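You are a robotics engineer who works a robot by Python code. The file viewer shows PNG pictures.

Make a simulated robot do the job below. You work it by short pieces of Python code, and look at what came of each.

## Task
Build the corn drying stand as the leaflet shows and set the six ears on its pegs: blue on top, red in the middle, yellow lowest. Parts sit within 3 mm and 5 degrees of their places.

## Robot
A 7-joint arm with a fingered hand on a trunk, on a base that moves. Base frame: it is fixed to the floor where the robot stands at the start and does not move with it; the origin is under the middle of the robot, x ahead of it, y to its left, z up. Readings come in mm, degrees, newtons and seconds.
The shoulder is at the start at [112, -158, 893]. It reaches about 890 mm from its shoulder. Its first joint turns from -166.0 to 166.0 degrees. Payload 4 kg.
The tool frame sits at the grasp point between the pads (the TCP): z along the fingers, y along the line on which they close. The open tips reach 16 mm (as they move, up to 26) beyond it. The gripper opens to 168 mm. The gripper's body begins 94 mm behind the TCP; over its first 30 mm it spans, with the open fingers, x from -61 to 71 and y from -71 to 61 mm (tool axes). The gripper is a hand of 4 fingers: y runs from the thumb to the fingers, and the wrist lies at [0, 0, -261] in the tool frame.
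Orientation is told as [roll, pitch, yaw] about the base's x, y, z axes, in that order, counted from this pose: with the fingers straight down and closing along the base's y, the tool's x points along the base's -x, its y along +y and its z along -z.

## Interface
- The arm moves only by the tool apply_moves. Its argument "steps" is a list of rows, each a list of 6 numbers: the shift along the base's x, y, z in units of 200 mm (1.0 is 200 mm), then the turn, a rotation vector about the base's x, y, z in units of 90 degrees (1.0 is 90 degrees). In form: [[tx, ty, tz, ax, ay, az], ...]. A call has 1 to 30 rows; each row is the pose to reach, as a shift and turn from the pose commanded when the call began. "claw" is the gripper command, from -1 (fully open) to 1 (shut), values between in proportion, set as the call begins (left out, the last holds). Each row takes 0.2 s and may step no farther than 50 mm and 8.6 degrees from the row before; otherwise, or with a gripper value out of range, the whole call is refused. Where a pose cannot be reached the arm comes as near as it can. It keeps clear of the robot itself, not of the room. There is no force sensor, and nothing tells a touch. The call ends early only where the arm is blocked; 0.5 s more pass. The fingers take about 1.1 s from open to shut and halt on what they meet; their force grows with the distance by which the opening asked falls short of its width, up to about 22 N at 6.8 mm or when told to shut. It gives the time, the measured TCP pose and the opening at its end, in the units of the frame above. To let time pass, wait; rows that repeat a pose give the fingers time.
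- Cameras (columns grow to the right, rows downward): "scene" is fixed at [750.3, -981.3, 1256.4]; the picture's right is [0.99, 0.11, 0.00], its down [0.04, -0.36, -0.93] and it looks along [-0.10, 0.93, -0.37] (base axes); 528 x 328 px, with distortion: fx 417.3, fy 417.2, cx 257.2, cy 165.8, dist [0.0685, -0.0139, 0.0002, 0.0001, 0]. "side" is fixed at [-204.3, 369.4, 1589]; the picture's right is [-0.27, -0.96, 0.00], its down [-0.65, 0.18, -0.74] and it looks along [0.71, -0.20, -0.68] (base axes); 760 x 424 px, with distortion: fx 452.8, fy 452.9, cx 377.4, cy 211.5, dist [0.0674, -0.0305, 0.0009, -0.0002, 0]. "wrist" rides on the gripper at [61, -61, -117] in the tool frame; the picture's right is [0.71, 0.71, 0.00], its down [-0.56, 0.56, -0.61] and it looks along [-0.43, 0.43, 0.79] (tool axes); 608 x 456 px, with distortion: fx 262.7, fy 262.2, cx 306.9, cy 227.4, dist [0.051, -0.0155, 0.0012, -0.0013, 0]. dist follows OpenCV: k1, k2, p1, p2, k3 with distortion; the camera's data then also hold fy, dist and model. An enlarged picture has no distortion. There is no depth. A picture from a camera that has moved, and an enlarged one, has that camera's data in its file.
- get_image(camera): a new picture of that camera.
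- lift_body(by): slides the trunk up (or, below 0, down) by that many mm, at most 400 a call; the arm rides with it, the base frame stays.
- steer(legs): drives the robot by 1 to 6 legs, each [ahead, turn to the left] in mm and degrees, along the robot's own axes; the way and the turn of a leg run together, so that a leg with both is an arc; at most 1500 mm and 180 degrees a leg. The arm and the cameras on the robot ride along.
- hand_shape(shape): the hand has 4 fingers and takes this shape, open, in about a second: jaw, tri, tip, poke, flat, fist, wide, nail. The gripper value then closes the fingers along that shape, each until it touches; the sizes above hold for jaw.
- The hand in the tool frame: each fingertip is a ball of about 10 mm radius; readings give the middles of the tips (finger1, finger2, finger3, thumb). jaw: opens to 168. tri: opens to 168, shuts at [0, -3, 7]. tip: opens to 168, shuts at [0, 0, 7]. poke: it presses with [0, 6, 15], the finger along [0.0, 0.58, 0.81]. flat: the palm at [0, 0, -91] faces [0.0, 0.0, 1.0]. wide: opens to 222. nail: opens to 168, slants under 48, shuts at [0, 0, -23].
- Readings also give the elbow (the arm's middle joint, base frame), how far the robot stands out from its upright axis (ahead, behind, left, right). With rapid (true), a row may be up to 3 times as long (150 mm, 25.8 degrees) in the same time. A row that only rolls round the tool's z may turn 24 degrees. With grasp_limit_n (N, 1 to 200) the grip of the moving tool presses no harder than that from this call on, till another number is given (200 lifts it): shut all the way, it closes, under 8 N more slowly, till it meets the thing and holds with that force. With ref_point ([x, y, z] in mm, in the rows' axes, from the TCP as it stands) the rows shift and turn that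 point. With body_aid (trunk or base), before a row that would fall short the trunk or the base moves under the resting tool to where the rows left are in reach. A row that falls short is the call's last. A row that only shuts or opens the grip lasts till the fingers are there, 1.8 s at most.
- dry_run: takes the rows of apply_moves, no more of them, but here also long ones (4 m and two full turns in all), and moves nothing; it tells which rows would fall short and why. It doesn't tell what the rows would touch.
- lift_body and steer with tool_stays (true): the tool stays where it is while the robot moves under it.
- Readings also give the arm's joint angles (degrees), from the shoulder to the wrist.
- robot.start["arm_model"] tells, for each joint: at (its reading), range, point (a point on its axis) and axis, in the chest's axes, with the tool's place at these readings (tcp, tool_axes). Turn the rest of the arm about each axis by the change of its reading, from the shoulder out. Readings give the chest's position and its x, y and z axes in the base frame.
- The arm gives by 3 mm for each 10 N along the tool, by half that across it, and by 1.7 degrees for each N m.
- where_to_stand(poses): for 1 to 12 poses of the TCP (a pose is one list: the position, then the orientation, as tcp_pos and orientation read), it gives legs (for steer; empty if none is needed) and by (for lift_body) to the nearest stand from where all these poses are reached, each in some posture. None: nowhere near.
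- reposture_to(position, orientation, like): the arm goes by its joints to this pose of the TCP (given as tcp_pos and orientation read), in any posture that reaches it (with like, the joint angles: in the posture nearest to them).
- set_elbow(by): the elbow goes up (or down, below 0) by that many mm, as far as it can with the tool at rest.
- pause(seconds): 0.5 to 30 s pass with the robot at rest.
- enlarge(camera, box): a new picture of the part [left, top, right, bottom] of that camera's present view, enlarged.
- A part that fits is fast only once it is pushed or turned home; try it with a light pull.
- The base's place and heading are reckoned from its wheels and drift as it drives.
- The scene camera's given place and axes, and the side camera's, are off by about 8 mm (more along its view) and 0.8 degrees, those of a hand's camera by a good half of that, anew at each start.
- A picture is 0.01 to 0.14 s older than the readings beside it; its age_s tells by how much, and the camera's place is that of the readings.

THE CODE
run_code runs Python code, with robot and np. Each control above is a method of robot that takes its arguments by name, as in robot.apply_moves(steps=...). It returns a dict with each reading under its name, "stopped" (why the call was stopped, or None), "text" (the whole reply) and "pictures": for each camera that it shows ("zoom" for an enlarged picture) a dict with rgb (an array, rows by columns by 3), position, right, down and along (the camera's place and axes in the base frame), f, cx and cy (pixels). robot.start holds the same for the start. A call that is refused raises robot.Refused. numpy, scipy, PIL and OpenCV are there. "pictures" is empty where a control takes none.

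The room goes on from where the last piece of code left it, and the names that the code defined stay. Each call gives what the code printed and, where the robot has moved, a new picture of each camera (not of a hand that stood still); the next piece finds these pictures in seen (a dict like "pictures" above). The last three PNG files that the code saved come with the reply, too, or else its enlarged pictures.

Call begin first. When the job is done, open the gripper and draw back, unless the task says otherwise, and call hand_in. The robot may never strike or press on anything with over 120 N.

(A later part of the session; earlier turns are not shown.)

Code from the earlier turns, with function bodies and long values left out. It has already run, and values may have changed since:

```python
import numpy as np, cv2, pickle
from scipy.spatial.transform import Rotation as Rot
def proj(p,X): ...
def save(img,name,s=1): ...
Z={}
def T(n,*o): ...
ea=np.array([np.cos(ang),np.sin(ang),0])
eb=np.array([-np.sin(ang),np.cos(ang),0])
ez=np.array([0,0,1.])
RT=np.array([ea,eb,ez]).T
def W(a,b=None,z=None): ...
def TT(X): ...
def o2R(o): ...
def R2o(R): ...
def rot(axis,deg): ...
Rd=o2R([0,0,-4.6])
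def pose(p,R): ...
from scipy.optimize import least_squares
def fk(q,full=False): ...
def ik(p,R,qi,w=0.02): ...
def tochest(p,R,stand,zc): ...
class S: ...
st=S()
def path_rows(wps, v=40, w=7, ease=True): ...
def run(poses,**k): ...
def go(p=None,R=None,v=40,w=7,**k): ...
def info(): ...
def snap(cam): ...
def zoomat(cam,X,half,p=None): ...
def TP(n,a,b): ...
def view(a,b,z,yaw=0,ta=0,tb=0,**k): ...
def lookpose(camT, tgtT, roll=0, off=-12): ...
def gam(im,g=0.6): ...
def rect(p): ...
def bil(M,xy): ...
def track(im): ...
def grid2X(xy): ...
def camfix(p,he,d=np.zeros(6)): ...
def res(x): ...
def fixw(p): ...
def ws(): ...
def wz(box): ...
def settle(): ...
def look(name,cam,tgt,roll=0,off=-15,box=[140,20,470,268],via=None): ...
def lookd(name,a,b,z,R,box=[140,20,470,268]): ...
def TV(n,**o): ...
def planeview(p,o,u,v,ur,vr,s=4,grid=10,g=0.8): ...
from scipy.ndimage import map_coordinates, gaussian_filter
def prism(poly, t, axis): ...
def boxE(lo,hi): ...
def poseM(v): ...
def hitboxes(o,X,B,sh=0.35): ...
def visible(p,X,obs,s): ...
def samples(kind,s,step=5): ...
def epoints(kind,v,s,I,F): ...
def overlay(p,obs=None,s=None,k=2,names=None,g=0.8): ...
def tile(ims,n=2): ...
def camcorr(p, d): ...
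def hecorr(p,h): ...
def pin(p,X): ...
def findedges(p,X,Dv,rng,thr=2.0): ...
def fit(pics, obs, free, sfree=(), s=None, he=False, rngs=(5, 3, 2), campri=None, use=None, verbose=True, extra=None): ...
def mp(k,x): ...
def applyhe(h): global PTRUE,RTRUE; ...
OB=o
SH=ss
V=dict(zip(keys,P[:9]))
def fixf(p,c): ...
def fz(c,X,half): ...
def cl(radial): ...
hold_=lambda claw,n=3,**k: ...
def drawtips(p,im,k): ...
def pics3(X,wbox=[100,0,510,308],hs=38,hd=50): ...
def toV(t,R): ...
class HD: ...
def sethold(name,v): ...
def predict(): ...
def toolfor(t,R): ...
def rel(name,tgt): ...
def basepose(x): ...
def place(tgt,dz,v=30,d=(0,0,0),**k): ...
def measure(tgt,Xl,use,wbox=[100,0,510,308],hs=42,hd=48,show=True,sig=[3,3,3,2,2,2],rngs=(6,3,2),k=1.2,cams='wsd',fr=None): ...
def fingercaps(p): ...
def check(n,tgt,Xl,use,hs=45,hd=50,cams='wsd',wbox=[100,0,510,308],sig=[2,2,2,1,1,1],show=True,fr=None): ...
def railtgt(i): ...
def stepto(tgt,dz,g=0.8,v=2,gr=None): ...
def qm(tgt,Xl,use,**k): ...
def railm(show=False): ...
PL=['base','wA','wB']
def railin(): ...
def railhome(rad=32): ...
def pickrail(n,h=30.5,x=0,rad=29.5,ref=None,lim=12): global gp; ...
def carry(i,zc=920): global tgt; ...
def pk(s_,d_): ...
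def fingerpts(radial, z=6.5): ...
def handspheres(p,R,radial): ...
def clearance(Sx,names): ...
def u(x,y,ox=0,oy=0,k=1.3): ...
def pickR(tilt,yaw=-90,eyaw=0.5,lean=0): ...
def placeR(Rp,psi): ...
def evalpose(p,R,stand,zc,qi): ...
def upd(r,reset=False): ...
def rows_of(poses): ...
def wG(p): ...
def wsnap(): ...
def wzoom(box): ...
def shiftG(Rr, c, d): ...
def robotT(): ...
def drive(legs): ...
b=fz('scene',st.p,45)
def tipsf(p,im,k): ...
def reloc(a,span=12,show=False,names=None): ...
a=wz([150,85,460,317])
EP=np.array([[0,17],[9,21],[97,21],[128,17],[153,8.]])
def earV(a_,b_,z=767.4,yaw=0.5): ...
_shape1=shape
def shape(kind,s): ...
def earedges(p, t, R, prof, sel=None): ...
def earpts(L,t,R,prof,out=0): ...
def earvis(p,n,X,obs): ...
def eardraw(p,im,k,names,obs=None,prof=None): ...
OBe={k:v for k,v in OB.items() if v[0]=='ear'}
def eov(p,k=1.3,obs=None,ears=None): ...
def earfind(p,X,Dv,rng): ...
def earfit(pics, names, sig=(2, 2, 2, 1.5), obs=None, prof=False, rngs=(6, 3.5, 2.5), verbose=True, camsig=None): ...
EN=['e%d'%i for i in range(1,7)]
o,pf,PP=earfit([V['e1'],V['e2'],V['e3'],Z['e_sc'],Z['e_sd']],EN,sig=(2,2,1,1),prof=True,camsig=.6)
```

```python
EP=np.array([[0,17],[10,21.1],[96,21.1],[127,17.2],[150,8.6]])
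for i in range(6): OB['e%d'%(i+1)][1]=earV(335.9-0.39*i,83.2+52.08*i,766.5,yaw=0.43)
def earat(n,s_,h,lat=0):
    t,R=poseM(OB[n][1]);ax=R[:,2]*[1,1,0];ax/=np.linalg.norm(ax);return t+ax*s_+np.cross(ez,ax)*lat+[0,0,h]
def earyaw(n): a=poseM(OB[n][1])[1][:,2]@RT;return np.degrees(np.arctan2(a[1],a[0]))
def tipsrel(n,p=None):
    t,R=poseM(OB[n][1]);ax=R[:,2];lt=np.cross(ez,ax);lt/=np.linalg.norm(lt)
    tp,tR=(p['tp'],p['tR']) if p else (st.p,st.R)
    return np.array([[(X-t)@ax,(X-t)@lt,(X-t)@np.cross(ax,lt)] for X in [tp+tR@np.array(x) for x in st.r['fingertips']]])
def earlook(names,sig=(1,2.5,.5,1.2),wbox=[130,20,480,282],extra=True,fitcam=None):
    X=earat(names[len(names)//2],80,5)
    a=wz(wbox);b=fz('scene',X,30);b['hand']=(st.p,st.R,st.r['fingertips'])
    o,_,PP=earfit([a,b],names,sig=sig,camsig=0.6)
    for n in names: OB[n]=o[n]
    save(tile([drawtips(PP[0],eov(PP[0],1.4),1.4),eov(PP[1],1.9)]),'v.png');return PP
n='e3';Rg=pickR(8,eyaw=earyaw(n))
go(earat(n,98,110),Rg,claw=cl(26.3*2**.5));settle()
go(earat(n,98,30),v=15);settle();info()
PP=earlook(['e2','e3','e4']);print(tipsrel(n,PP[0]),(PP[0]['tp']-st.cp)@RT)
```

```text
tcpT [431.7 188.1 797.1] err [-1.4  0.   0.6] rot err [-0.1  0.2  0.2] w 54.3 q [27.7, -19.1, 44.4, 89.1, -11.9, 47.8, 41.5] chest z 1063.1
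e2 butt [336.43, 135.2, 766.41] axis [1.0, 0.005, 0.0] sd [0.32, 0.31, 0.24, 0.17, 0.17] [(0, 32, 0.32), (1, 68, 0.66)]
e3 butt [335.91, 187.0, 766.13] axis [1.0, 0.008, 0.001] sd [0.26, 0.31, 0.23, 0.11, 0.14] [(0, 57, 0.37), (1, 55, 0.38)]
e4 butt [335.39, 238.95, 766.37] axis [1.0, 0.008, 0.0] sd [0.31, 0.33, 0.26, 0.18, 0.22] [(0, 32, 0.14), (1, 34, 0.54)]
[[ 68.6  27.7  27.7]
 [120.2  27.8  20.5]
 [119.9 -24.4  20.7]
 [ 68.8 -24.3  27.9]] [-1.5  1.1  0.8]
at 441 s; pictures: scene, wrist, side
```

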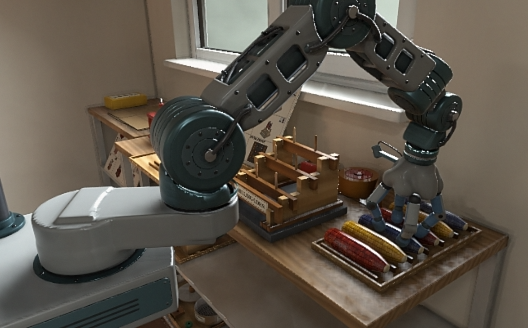

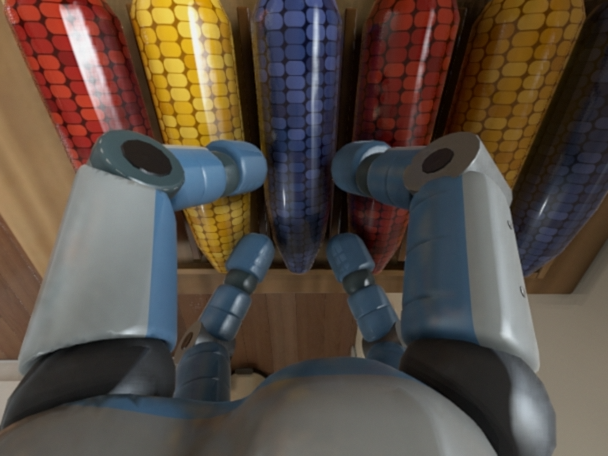

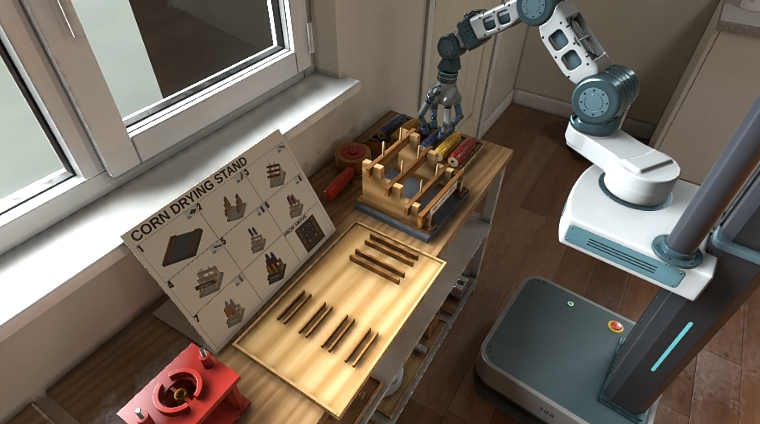

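```python
def earlook(names,sig=(1,2.5,.5,1.2),wbox=[130,0,480,282],name='v.png'):
    X=earat(names[len(names)//2],80,5)
    a=wz(wbox);b=fz('scene',X,30);b['hand']=(st.p,st.R,st.r['fingertips'])
    o,_,PP=earfit([a,b],names,sig=sig,camsig=0.6)
    for n in names: OB[n]=o[n]
    save(tile([drawtips(PP[0],eov(PP[0],1.4),1.4),eov(PP[1],1.7)]),name);return PP
go(st.cp+[0,0,-10.5]-eb*1.3+ea*1.0,v=3);settle();info();print(tipsrel(n))
hold_(cl(28.5*2**.5),n=3);print(tipsrel(n))
go(st.cp+[0,0,1],claw=cl(30.5*2**.5));settle();info()
PP=earlook(['e2','e3','e4']);print(tipsrel(n,PP[0]),(PP[0]['tp']-st.cp)@RT)
```

```text
tcpT [434.4 187.  786. ] err [0.3 0.2 0. ] rot err [-0.1  0.3  0.1] w 54.5 q [27.9, -19.0, 45.7, 89.3, -11.6, 46.4, 40.8] chest z 1063.1
[[ 71.5  25.6  16.5]
 [122.6  25.7   8.9]
 [122.7 -26.6   9.3]
 [ 71.8 -26.7  18.3]]
[[ 69.7  27.7  17. ]
 [124.8  26.6   9. ]
 [125.6 -30.    9.8]
 [ 69.8 -29.3  17.4]]
tcpT [434.6 187.  786.2] err [ 0.5  0.2 -0.8] rot err [-0.1  0.1 -0. ] w 66.6 q [27.9, -19.0, 45.7, 89.3, -11.6, 46.3, 40.8] chest z 1063.1
e2 butt [334.94, 135.42, 764.47] axis [1.0, -0.017, 0.014] sd [0.47, 0.37, 0.32, 0.38, 0.25] [(0, 25, 1.55), (1, 55, 1.05)]
e3 butt [336.34, 186.52, 766.23] axis [1.0, 0.007, 0.004] sd [0.27, 0.33, 0.23, 0.11, 0.15] [(0, 53, 0.43), (1, 52, 0.36)]
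e4 butt [335.93, 239.86, 765.41] axis [1.0, 0.012, 0.021] sd [0.53, 0.43, 0.36, 0.46, 0.38] [(0, 22, 0.54), (1, 33, 0.55)]
[[ 66.7  30.3  17.3]
 [126.3  30.    8. ]
 [127.  -30.2   9.4]
 [ 65.8 -30.5  18.5]] [0.1 0.2 0.1]
at 445 s; pictures: scene, wrist, side, v.png
```

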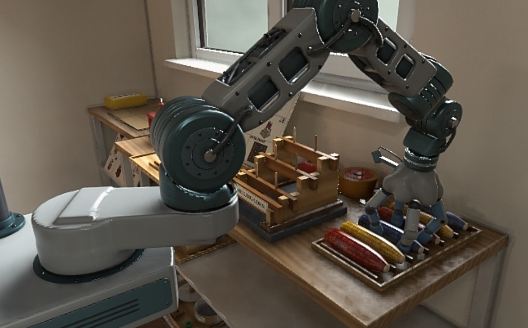

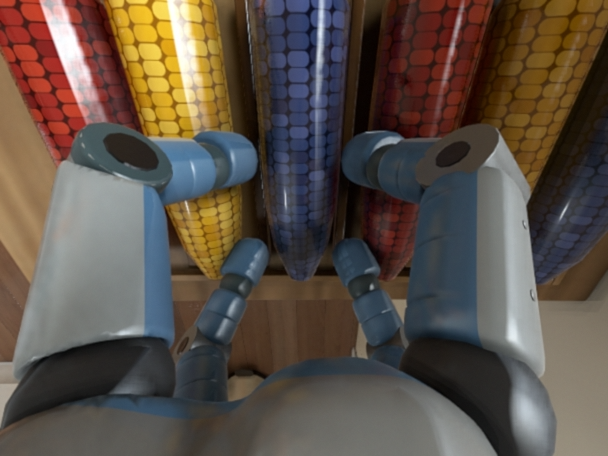

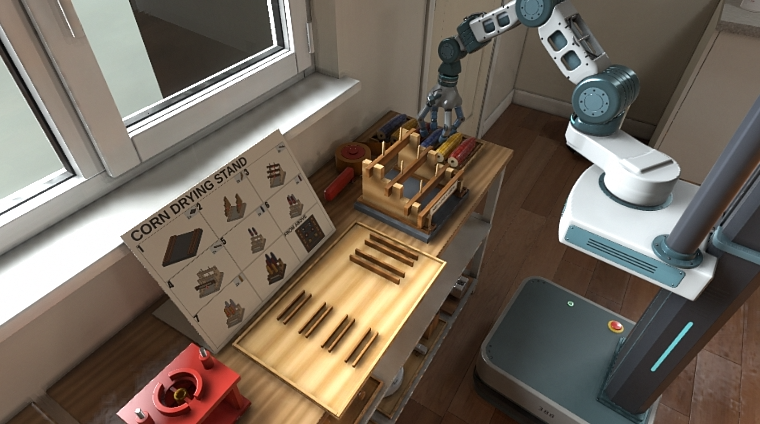

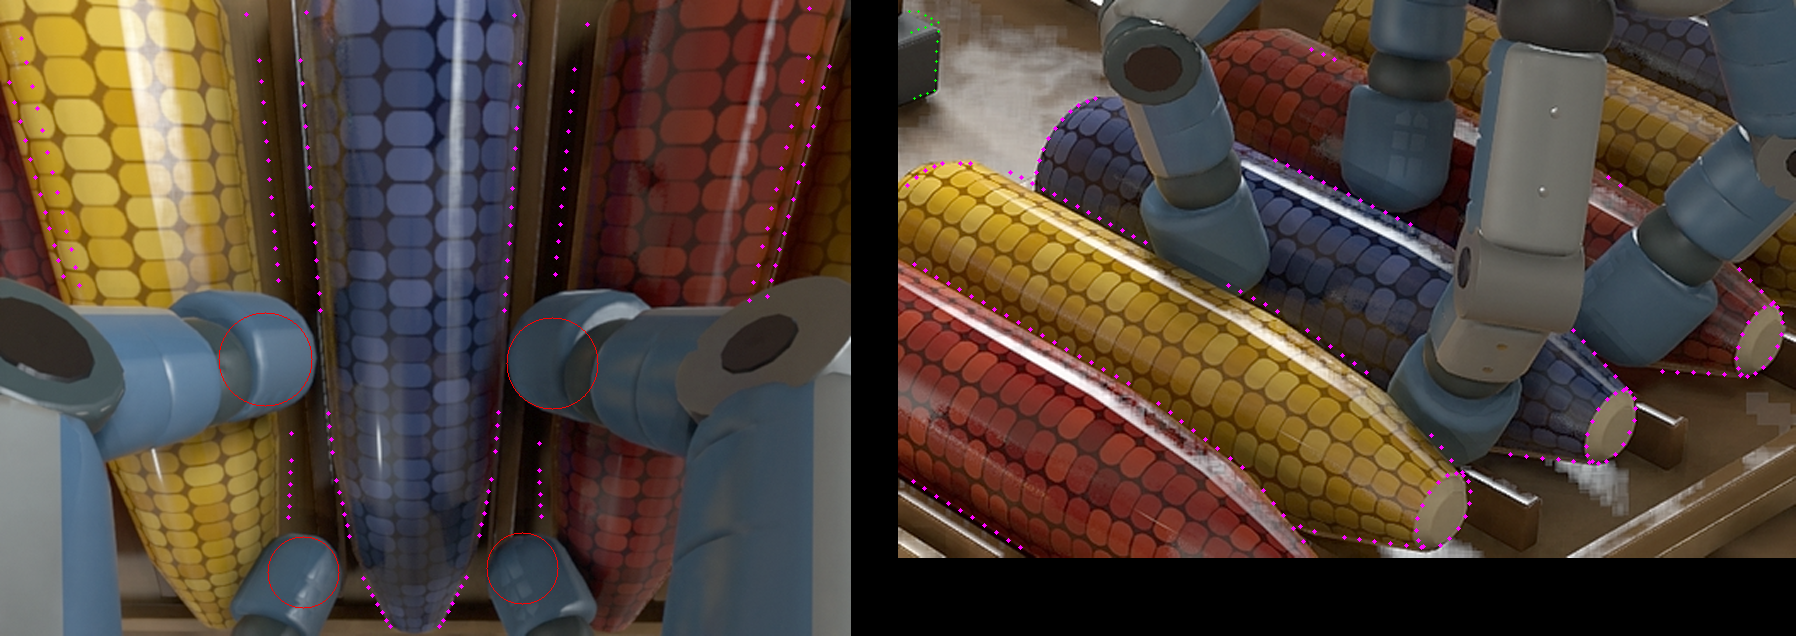

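```python
OB['e2'][1]=earV(335.5,135.3-4.5,766.5,yaw=0.43);OB['e4'][1]=earV(334.7,239.4+4.5,766.5,yaw=0.43);OB['e3'][1]=earV(335.6,186.8,766.5,yaw=0.43)
hold_(cl(28.5*2**.5),n=3)
go(earat(n,98,14.6)+ea*0.3-eb*0.2,pickR(6,eyaw=0.43),v=1.5);settle();info();print(tipsrel(n))
hold_(1,n=8,grasp_limit_n=14);settle();info();print(tipsrel(n))
sethold(n,OB[n][1])
go(st.cp+[0,0,5],v=2);settle();predict();info()
PP=earlook(['e2','e3','e4'],sig=(1,1.5,2,1.5));print(tipsrel(n,PP[0]),st.r['gripper_width'])
```

```text
tcpT [435.5 187.9 783.4] err [1.6 0.6 2.3] rot err [0.1 0.2 0.3] w 60.7 q [27.4, -19.9, 45.6, 90.2, -8.7, 45.0, 40.0] chest z 1063.1
[[ 71.3  27.6  13.6]
 [127.9  28.5   7.5]
 [127.  -27.9   7.5]
 [ 71.4 -27.7  14.2]]
tcpT [434.3 187.4 782.3] err [0.4 0.1 1.2] rot err [0.1 0.3 0.1] w 55.6 q [27.4, -19.8, 45.7, 90.1, -8.7, 45.0, 40.1] chest z 1063.1
[[ 74.7  22.8  12.6]
 [120.9  23.7   7.5]
 [122.3 -24.4   7. ]
 [ 72.2 -26.4  14. ]]
tcpT [433.9 187.4 788.2] err [0.  0.1 2.1] rot err [0.1 0.1 0.1] w 54.7 q [27.3, -19.9, 44.9, 90.4, -8.7, 45.5, 40.2] chest z 1063.1
e2 butt [335.73, 129.77, 766.2] axis [1.0, 0.007, 0.008] sd [0.39, 0.37, 0.29, 0.22, 0.19] [(0, 28, 0.79), (1, 54, 0.6)]
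e3 butt [334.42, 184.58, 768.85] axis [0.999, 0.029, 0.027] sd [0.31, 0.37, 0.35, 0.11, 0.24] [(0, 44, 0.23), (1, 43, 0.99)]
e4 butt [334.66, 244.41, 765.92] axis [1.0, -0.003, 0.005] sd [0.42, 0.42, 0.36, 0.32, 0.29] [(0, 29, 0.25), (1, 35, 0.5)]
[[ 76.7  24.8  12.8]
 [121.7  24.1   7.4]
 [122.1 -24.    6.9]
 [ 72.3 -23.2  14.8]] 54.7
at 453 s; pictures: scene, wrist, side, v.png
```

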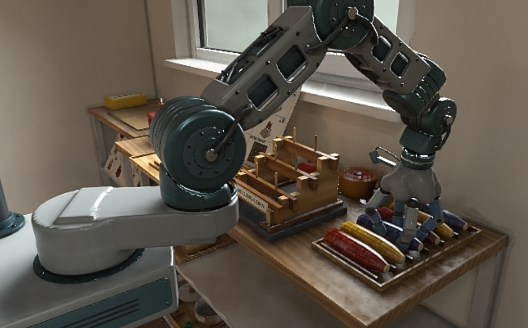

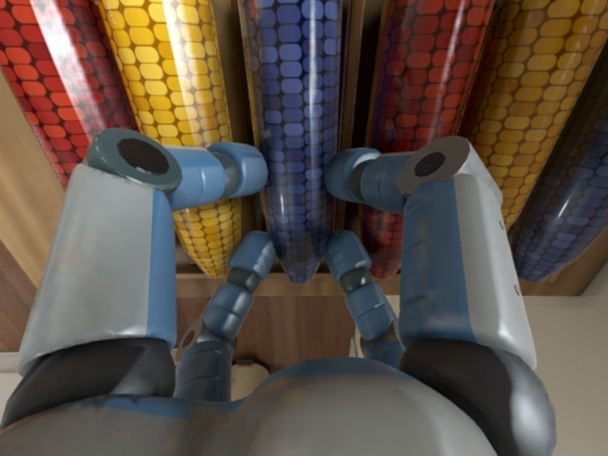

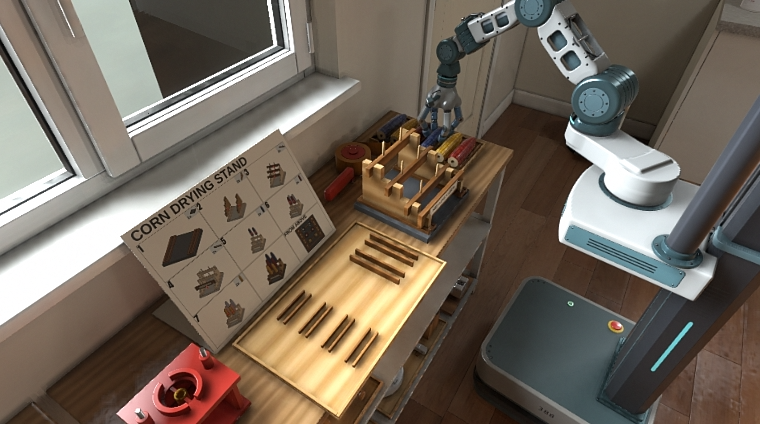

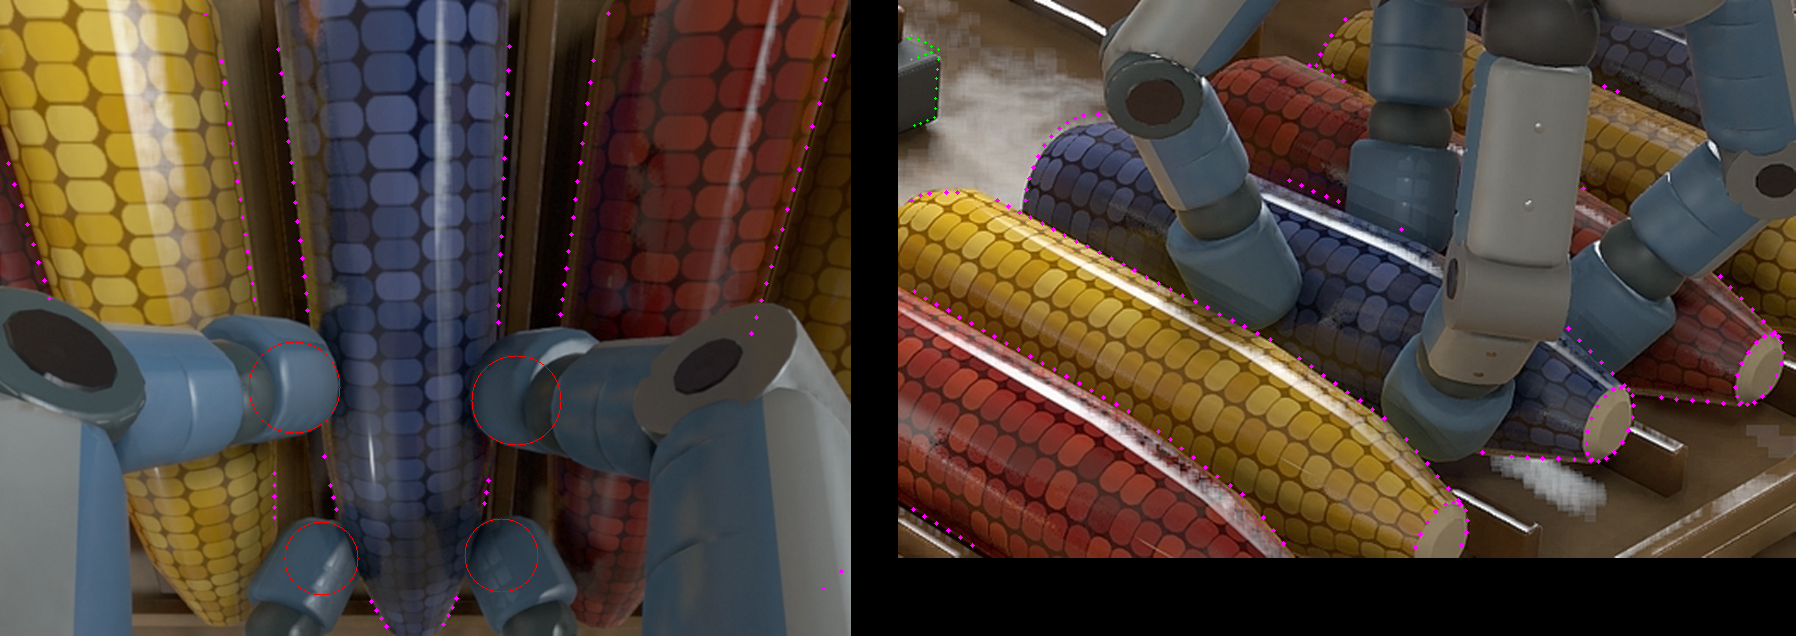

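```python
sethold(n,OB[n][1]);a0=wz([200,0,400,150])
go(st.cp+[0,0,8],v=2);settle();predict();info()
PP=earlook(['e2','e3','e4'],sig=(1,1.5,3,2.5));print(tipsrel(n,PP[0]),st.r['gripper_width'])
a1=wz([200,0,400,150]);robot.pause(seconds=4);a2=wz([200,0,400,150])
save(tile([gam(x['rgb']) for x in(a0,a1,a2)],3),'o1.png')
```

```text
tcpT [434.2 188.  794.5] err [0.3 0.6 0.4] rot err [ 0.  -0.1  0.2] w 53.7 q [27.2, -20.0, 43.8, 90.6, -8.4, 46.4, 40.2] chest z 1063.1
e2 butt [335.41, 130.19, 765.95] axis [1.0, 0.006, 0.006] sd [0.38, 0.37, 0.28, 0.19, 0.17] [(0, 31, 0.66), (1, 51, 0.28)]
e3 butt [334.77, 184.63, 768.72] axis [0.996, 0.031, 0.085] sd [0.3, 0.36, 0.31, 0.11, 0.19] [(0, 45, 0.37), (1, 46, 0.58)]
e4 butt [334.47, 244.2, 765.74] axis [1.0, 0.0, 0.005] sd [0.47, 0.41, 0.33, 0.34, 0.29] [(0, 31, 0.12), (1, 33, 0.39)]
[[ 79.1  22.9  15.3]
 [123.2  24.    6.6]
 [123.5 -24.1   6.1]
 [ 75.3 -23.4  16.3]] 53.7
at 459 s; pictures: scene, wrist, side, v.png, o1.png
```

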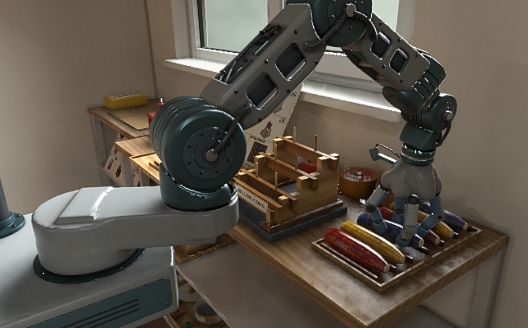

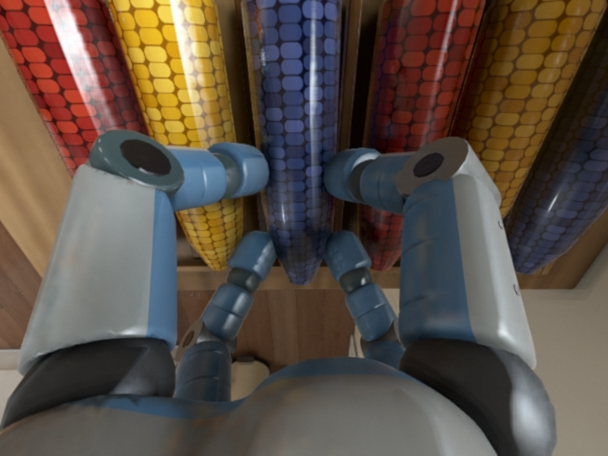

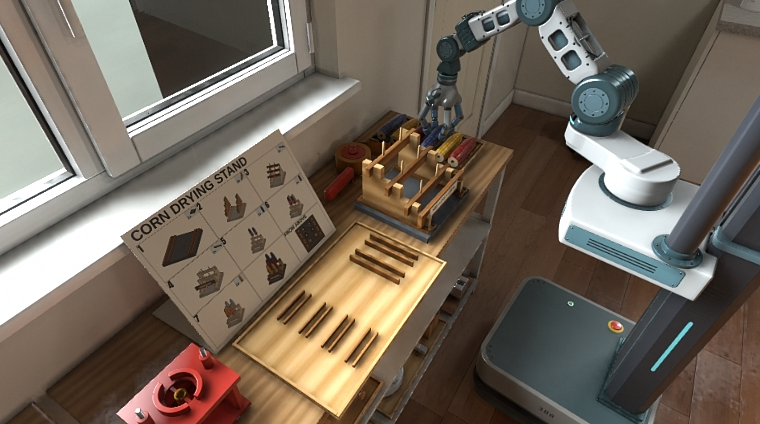

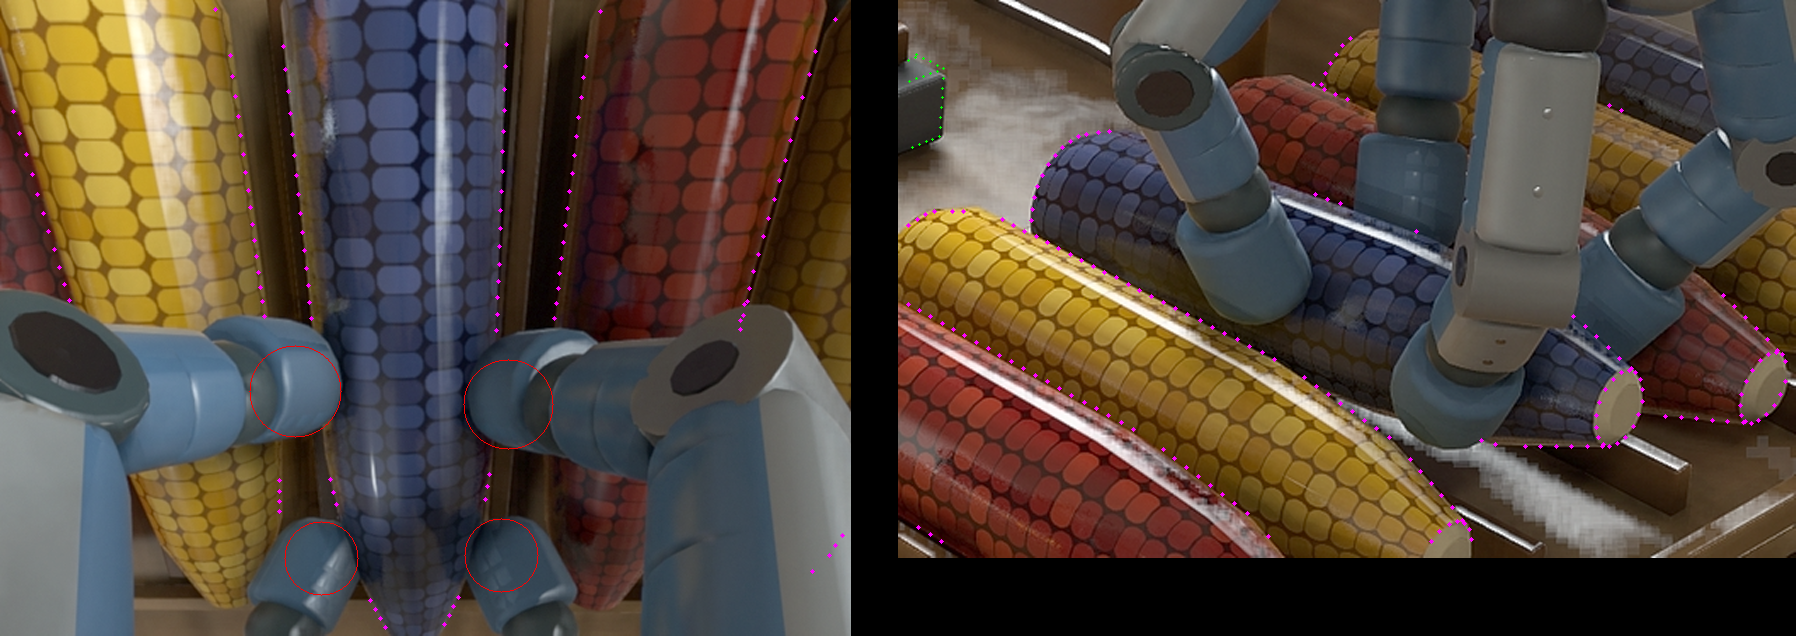

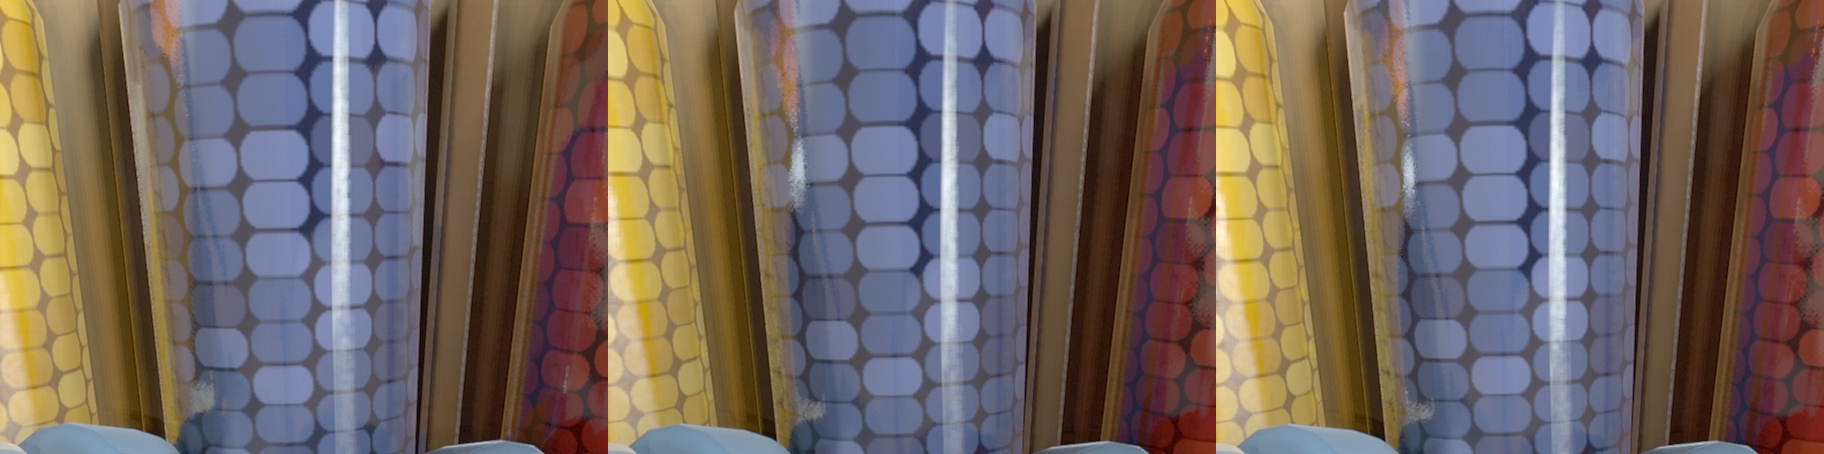

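```python
go(st.cp+[0,0,-11],v=2);settle()
hold_(cl(28.3*2**.5),n=4);settle()
go(st.cp+[0,0,6],v=3)
OB[n][1]=earV(335.2,185.5,766.5,yaw=1)
go(earat(n,88,21,lat=0.5),pickR(3,eyaw=0.43),v=4);settle()
PP=earlook(['e2','e3','e4'],sig=(1,2,.5,1.2));print(tipsrel(n,PP[0]),(PP[0]['tp']-st.cp)@RT)
```

```text
e2 butt [335.52, 129.91, 766.31] axis [1.0, 0.006, 0.003] sd [0.27, 0.3, 0.23, 0.18, 0.18] [(0, 31, 0.51), (1, 57, 0.5)]
e3 butt [333.53, 184.32, 766.46] axis [1.0, 0.03, -0.002] sd [0.25, 0.31, 0.23, 0.11, 0.16] [(0, 57, 0.45), (1, 57, 0.28)]
e4 butt [334.78, 244.09, 765.67] axis [1.0, -0.004, 0.008] sd [0.32, 0.35, 0.31, 0.26, 0.27] [(0, 39, 0.29), (1, 39, 0.44)]
[[ 61.4  30.4  15.9]
 [116.   29.9  14.6]
 [115.8 -26.6  14.2]
 [ 60.7 -25.6  17.1]] [-1.1  1.6  0.5]
at 467 s; pictures: scene, wrist, side, v.png
```

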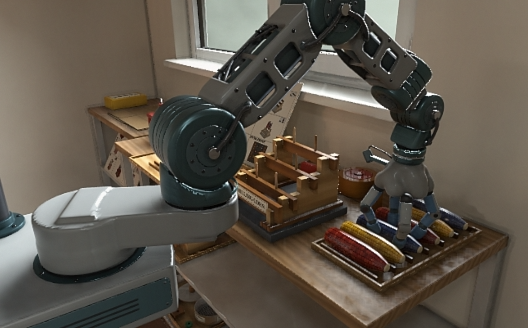

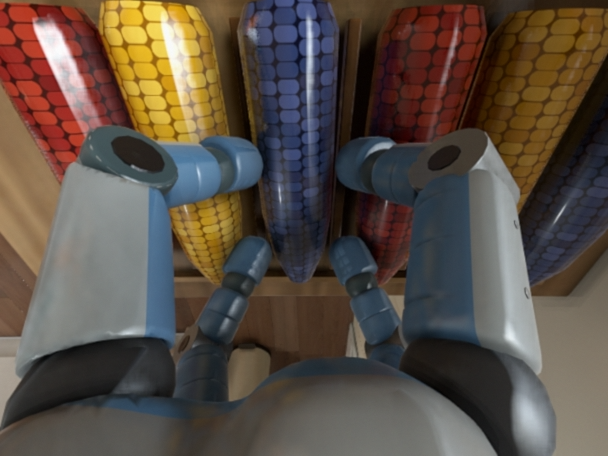

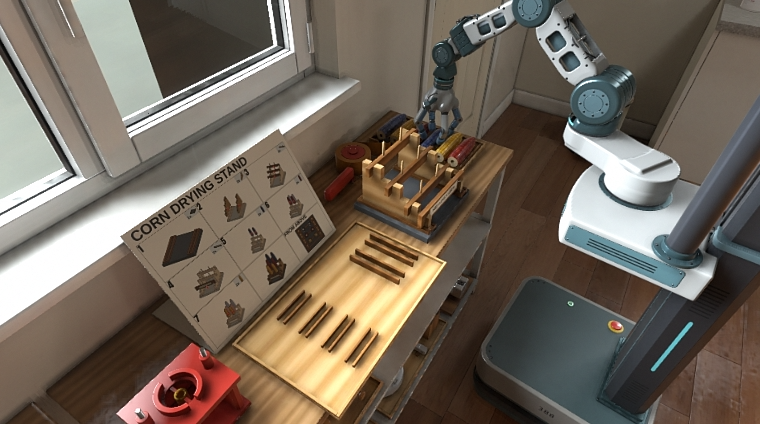

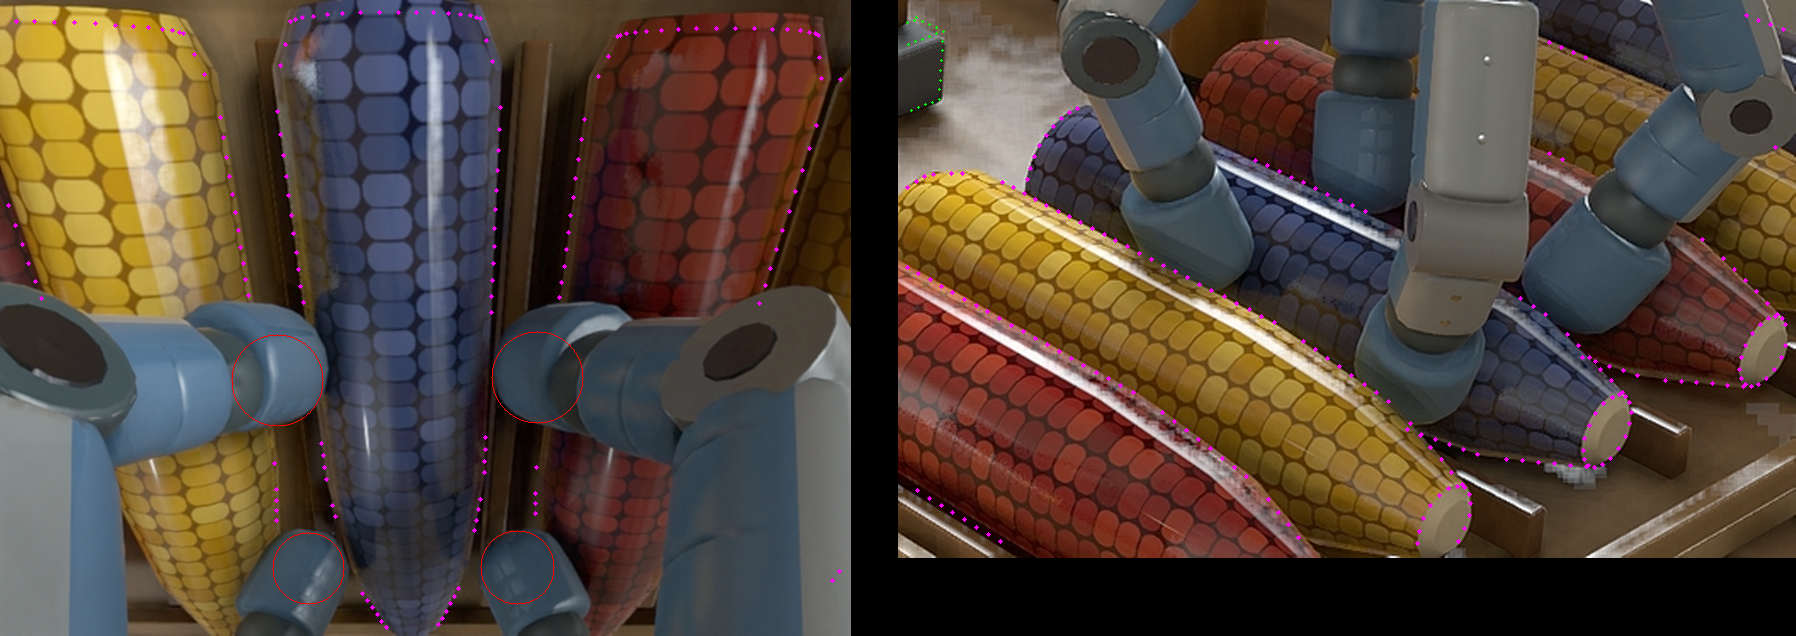

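```python
go(st.cp-eb*1.6+[0,0,-1],pickR(3,eyaw=0.9),v=1.5);settle()
for i in range(5):
    go(st.cp+[0,0,-2],v=1);settle();a=ws();lag=(a['tp']-st.cp)@RT
    print(i,'lag',lag,'tips',tipsrel(n,a)[:,1:].round(1).tolist(),'tipz',[t[2] for t in st.r['fingertips']])
    if lag[2]>3.5 or tipsrel(n,a)[:,2].min()<5.2: break
PP=earlook(['e2','e3','e4'],sig=(1,2,.5,1.2));print(tipsrel(n,PP[0]),(PP[0]['tp']-st.cp)@RT)
```

```text
0 lag [-1.3  1.7  1.3] tips [[28.7, 13.6], [28.7, 12.4], [-27.8, 11.9], [-26.1, 13.9]] tipz [7.3, 5.7, 6.1, 7.0]
1 lag [-0.7  2.   1.8] tips [[29.5, 13.6], [29.0, 10.9], [-27.5, 10.4], [-26.6, 13.5]] tipz [5.9, 5.7, 6.1, 6.0]
2 lag [-0.8  2.2  4. ] tips [[28.7, 12.2], [29.1, 10.9], [-27.4, 10.6], [-26.0, 13.2]] tipz [7.5, 5.7, 6.1, 6.7]
e2 butt [335.63, 129.94, 766.31] axis [1.0, 0.002, 0.005] sd [0.27, 0.31, 0.24, 0.19, 0.18] [(0, 28, 0.5), (1, 56, 0.66)]
e3 butt [333.16, 184.43, 766.23] axis [1.0, 0.028, -0.001] sd [0.26, 0.31, 0.24, 0.13, 0.17] [(0, 48, 0.54), (1, 56, 0.42)]
e4 butt [334.75, 244.07, 766.25] axis [1.0, -0.007, 0.004] sd [0.29, 0.36, 0.3, 0.24, 0.26] [(0, 34, 0.6), (1, 36, 0.49)]
[[ 61.1  28.2  11.4]
 [116.   28.7  10. ]
 [116.3 -27.8   9.7]
 [ 60.7 -26.5  12.4]] [-1.1  1.7  3. ]
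at 473 s; pictures: scene, wrist, side, v.png
```

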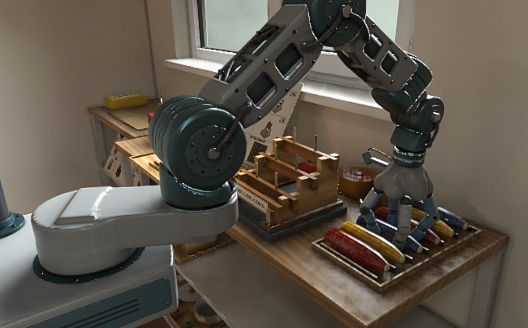

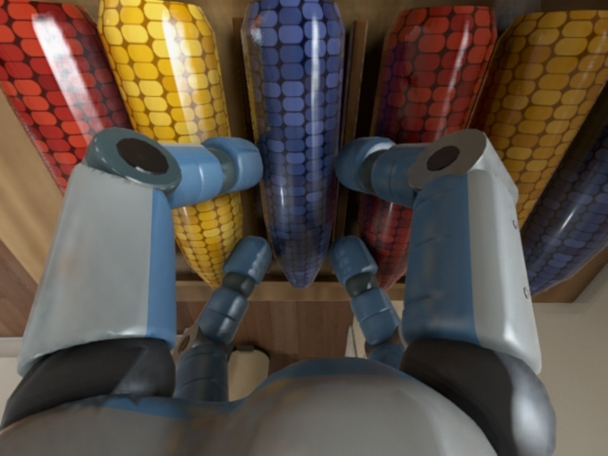

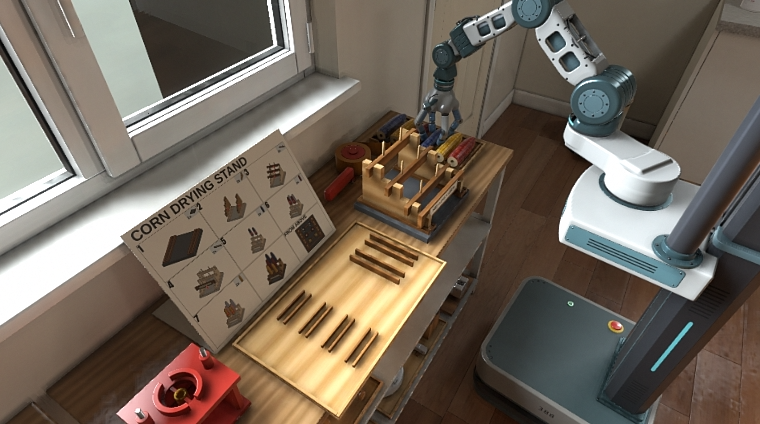

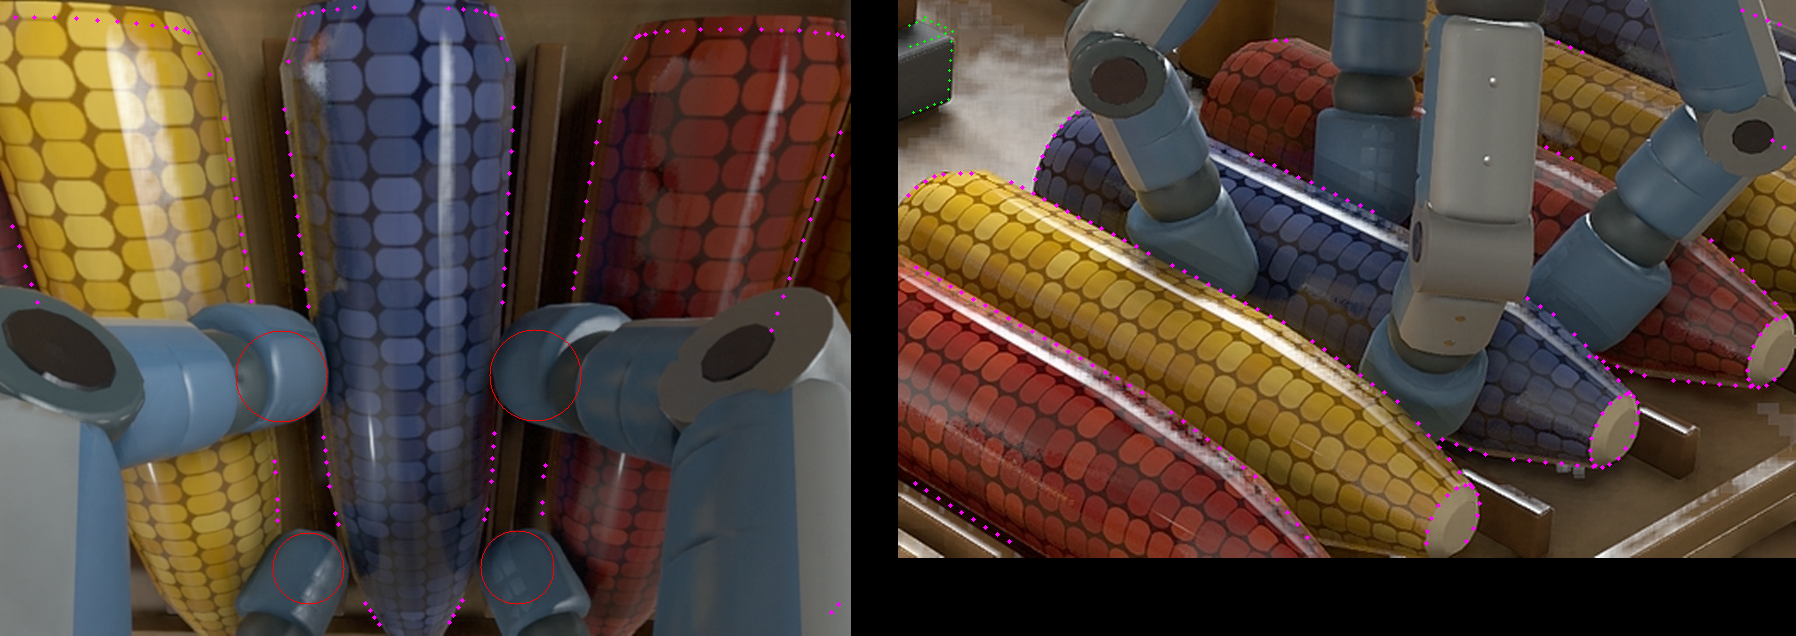

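```python
go(st.cp+[0,0,-1.5]-eb*0.7,v=1);settle();a=ws();print('lag',(a['tp']-st.cp)@RT)
hold_(1,n=8,grasp_limit_n=14);settle();a=ws();print('lag',(a['tp']-st.cp)@RT);print(tipsrel(n,a))
lag=a['tp']-st.cp;t_,R_=poseM(OB[n][1]);sethold(n,toV(t_-lag*[0,0,1],R_))
go(st.cp+[0,0,lag[2]+6],v=2);settle();predict();info()
PP=earlook(['e2','e3','e4'],sig=(1,1.5,3,2.5));print(tipsrel(n,PP[0]),st.r['gripper_width'])
```

```text
lag [-0.7  2.6  5.5]
lag [-1.2  2.2  4.5]
[[ 63.3  26.9  12.2]
 [112.8  24.9  10.9]
 [112.5 -24.2   9.8]
 [ 62.2 -25.6  12.5]]
tcpT [421.7 185.2 791. ] err [-1.4 -0.1  1.5] rot err [0.1 0.1 0.1] w 49.0 q [25.6, -21.5, 42.7, 93.2, -4.3, 44.4, 39.9] chest z 1063.1
e2 butt [335.61, 130.0, 766.02] axis [1.0, 0.0, 0.009] sd [0.32, 0.37, 0.29, 0.2, 0.17] [(0, 41, 0.89), (1, 55, 0.52)]
e3 butt [333.29, 183.29, 774.36] axis [0.999, 0.046, -0.022] sd [0.32, 0.38, 0.56, 0.18, 0.39] [(0, 42, 0.79), (1, 30, 0.84)]
e4 butt [334.56, 244.21, 766.44] axis [1.0, -0.007, 0.001] sd [0.34, 0.44, 0.34, 0.27, 0.21] [(0, 38, 0.27), (1, 33, 0.48)]
[[ 66.5  20.3  14.3]
 [110.2  18.5  12.4]
 [108.2 -22.7  13. ]
 [ 64.  -23.7  15.2]] 49.0
at 480 s; pictures: scene, wrist, side, v.png
```

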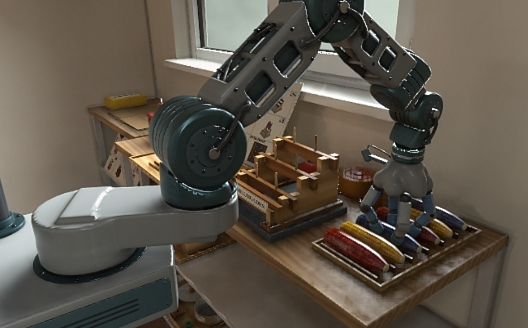

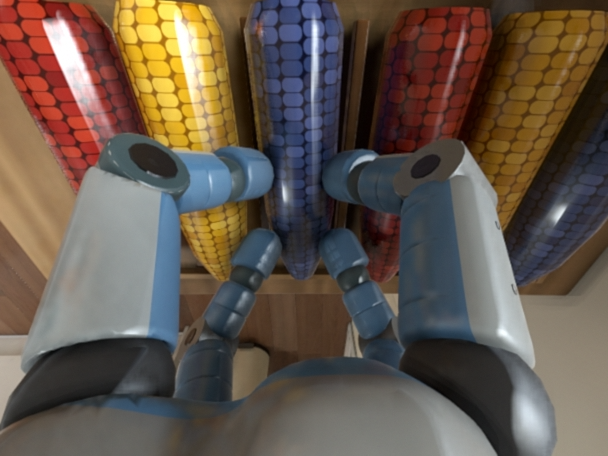

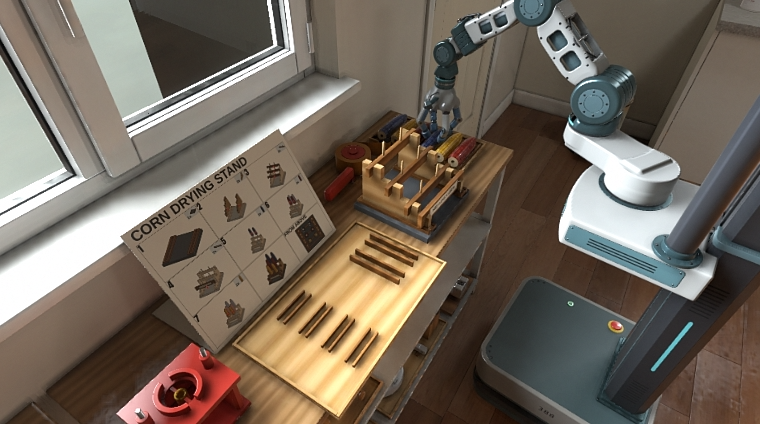

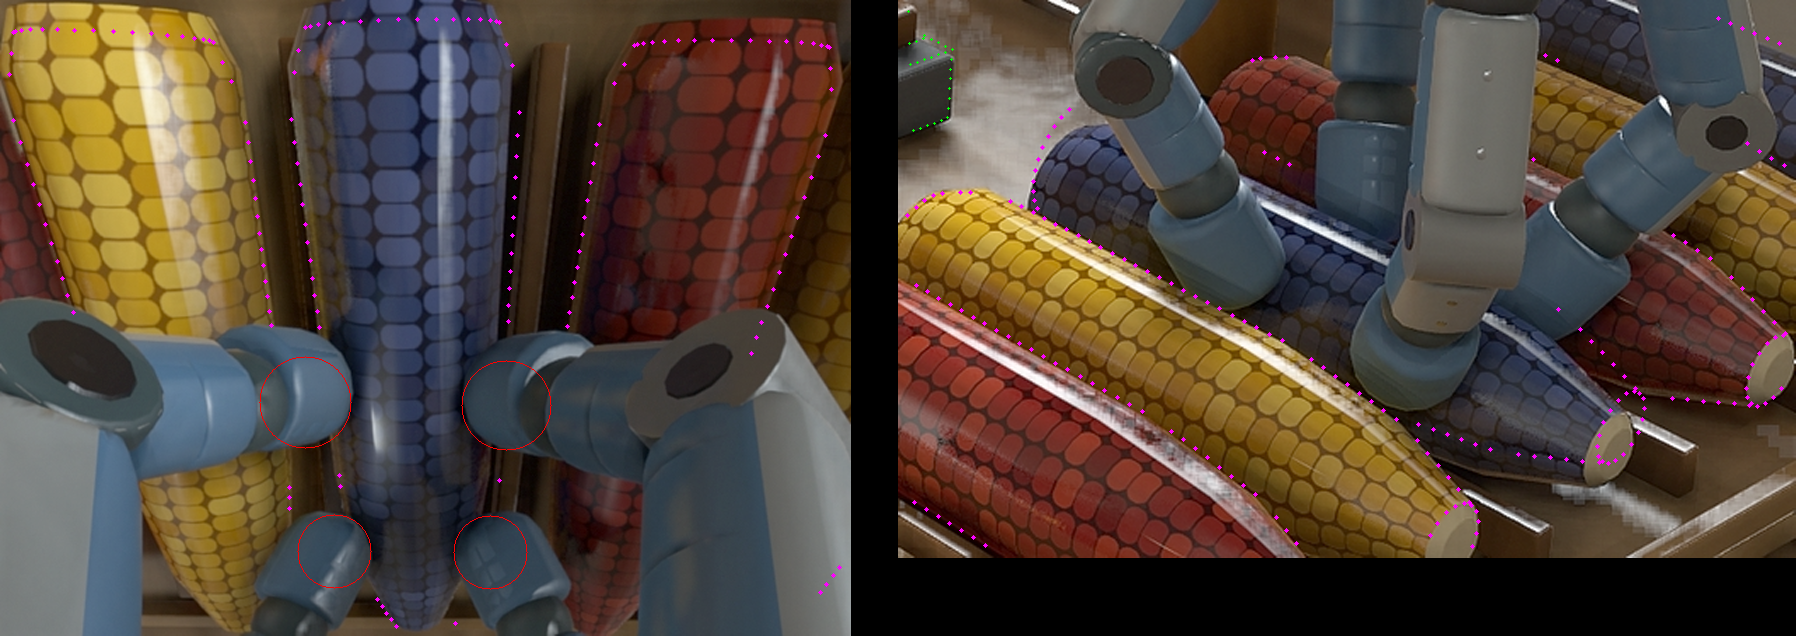

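```python
hold_(cl(28.3*2**.5),n=4);settle()
OB[n][1]=earV(333.3,184.4,766.5,yaw=1.6)
go(earat(n,99,24)+eb*(-1.5),pickR(10,eyaw=0.9),v=4);settle()
PP=earlook(['e2','e3','e4'],sig=(1.5,2,.4,1.2));tr=tipsrel(n,PP[0]);lag=PP[0]['tp']-st.cp;print(tr,lag@RT)
go(st.cp-eb*tr[1:3,1].mean()*0.8-ez*(tr[1:3,2].mean()-5.0),v=2);settle();a=ws();print('lag',(a['tp']-st.cp)@RT);print(tipsrel(n,a))
hold_(1,n=8,grasp_limit_n=14);settle();a=ws();print('lag',(a['tp']-st.cp)@RT);print(tipsrel(n,a))
sethold(n,OB[n][1])
def pivot(deg,c,ax): 
    Rr=rot(ax,deg);return c+Rr@(st.cp-c),Rr@st.cR
c=earat(n,10,-21)
go(*pivot(-9,c,eb),v=3,w=1.5);settle();predict();info()
PP=earlook(['e2','e3','e4'],sig=(1.5,1.5,3,2.5));print(tipsrel(n,PP[0]),st.r['gripper_width'])
```

```text
e2 butt [335.63, 130.57, 766.29] axis [1.0, -0.004, 0.006] sd [0.3, 0.3, 0.22, 0.19, 0.17] [(0, 35, 0.44), (1, 58, 0.79)]
e3 butt [333.23, 183.21, 766.42] axis [1.0, 0.029, -0.0] sd [0.25, 0.29, 0.21, 0.11, 0.16] [(0, 56, 0.45), (1, 56, 0.31)]
e4 butt [334.5, 243.48, 766.01] axis [1.0, -0.0, 0.005] sd [0.38, 0.34, 0.26, 0.28, 0.25] [(0, 34, 0.28), (1, 31, 0.39)]
[[ 69.7  28.2  23. ]
 [123.3  28.2  12.6]
 [122.8 -27.6  13.2]
 [ 67.9 -27.8  23.4]] [-1.6  0.7  0.1]
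lag [-1.7  0.8  0.8]
[[ 69.6  28.1  15.8]
 [123.2  28.    5.4]
 [122.5 -27.8   6. ]
 [ 68.4 -26.3  16.5]]
lag [-1.   0.6  1.3]
[[ 73.6  23.3  15.4]
 [120.5  23.6   7.2]
 [120.  -23.9   7. ]
 [ 73.8 -23.3  15.4]]
tcpT [423.8 185.7 797.1] err [-1.6  0.3  1. ] rot err [-0.1  0.4  0.1] w 50.7 q [24.7, -21.5, 42.0, 93.0, -2.0, 45.4, 39.1] chest z 1063.1
e2 butt [335.52, 130.01, 766.55] axis [1.0, 0.003, -0.001] sd [0.32, 0.37, 0.28, 0.17, 0.2] [(0, 47, 0.37), (1, 59, 0.62)]
e3 butt [330.4, 184.5, 765.4] axis [0.988, 0.018, 0.155] sd [0.36, 0.4, 0.33, 0.17, 0.16] [(0, 38, 0.25), (1, 51, 0.47)]
e4 butt [334.24, 242.71, 766.52] axis [1.0, 0.005, -0.001] sd [0.35, 0.43, 0.35, 0.27, 0.22] [(0, 40, 0.28), (1, 28, 0.21)]
[[ 71.9  23.   14.3]
 [118.7  23.9   6.2]
 [118.9 -23.6   6.2]
 [ 72.7 -23.7  14.5]] 50.7
at 491 s; pictures: scene, wrist, side, v.png
```

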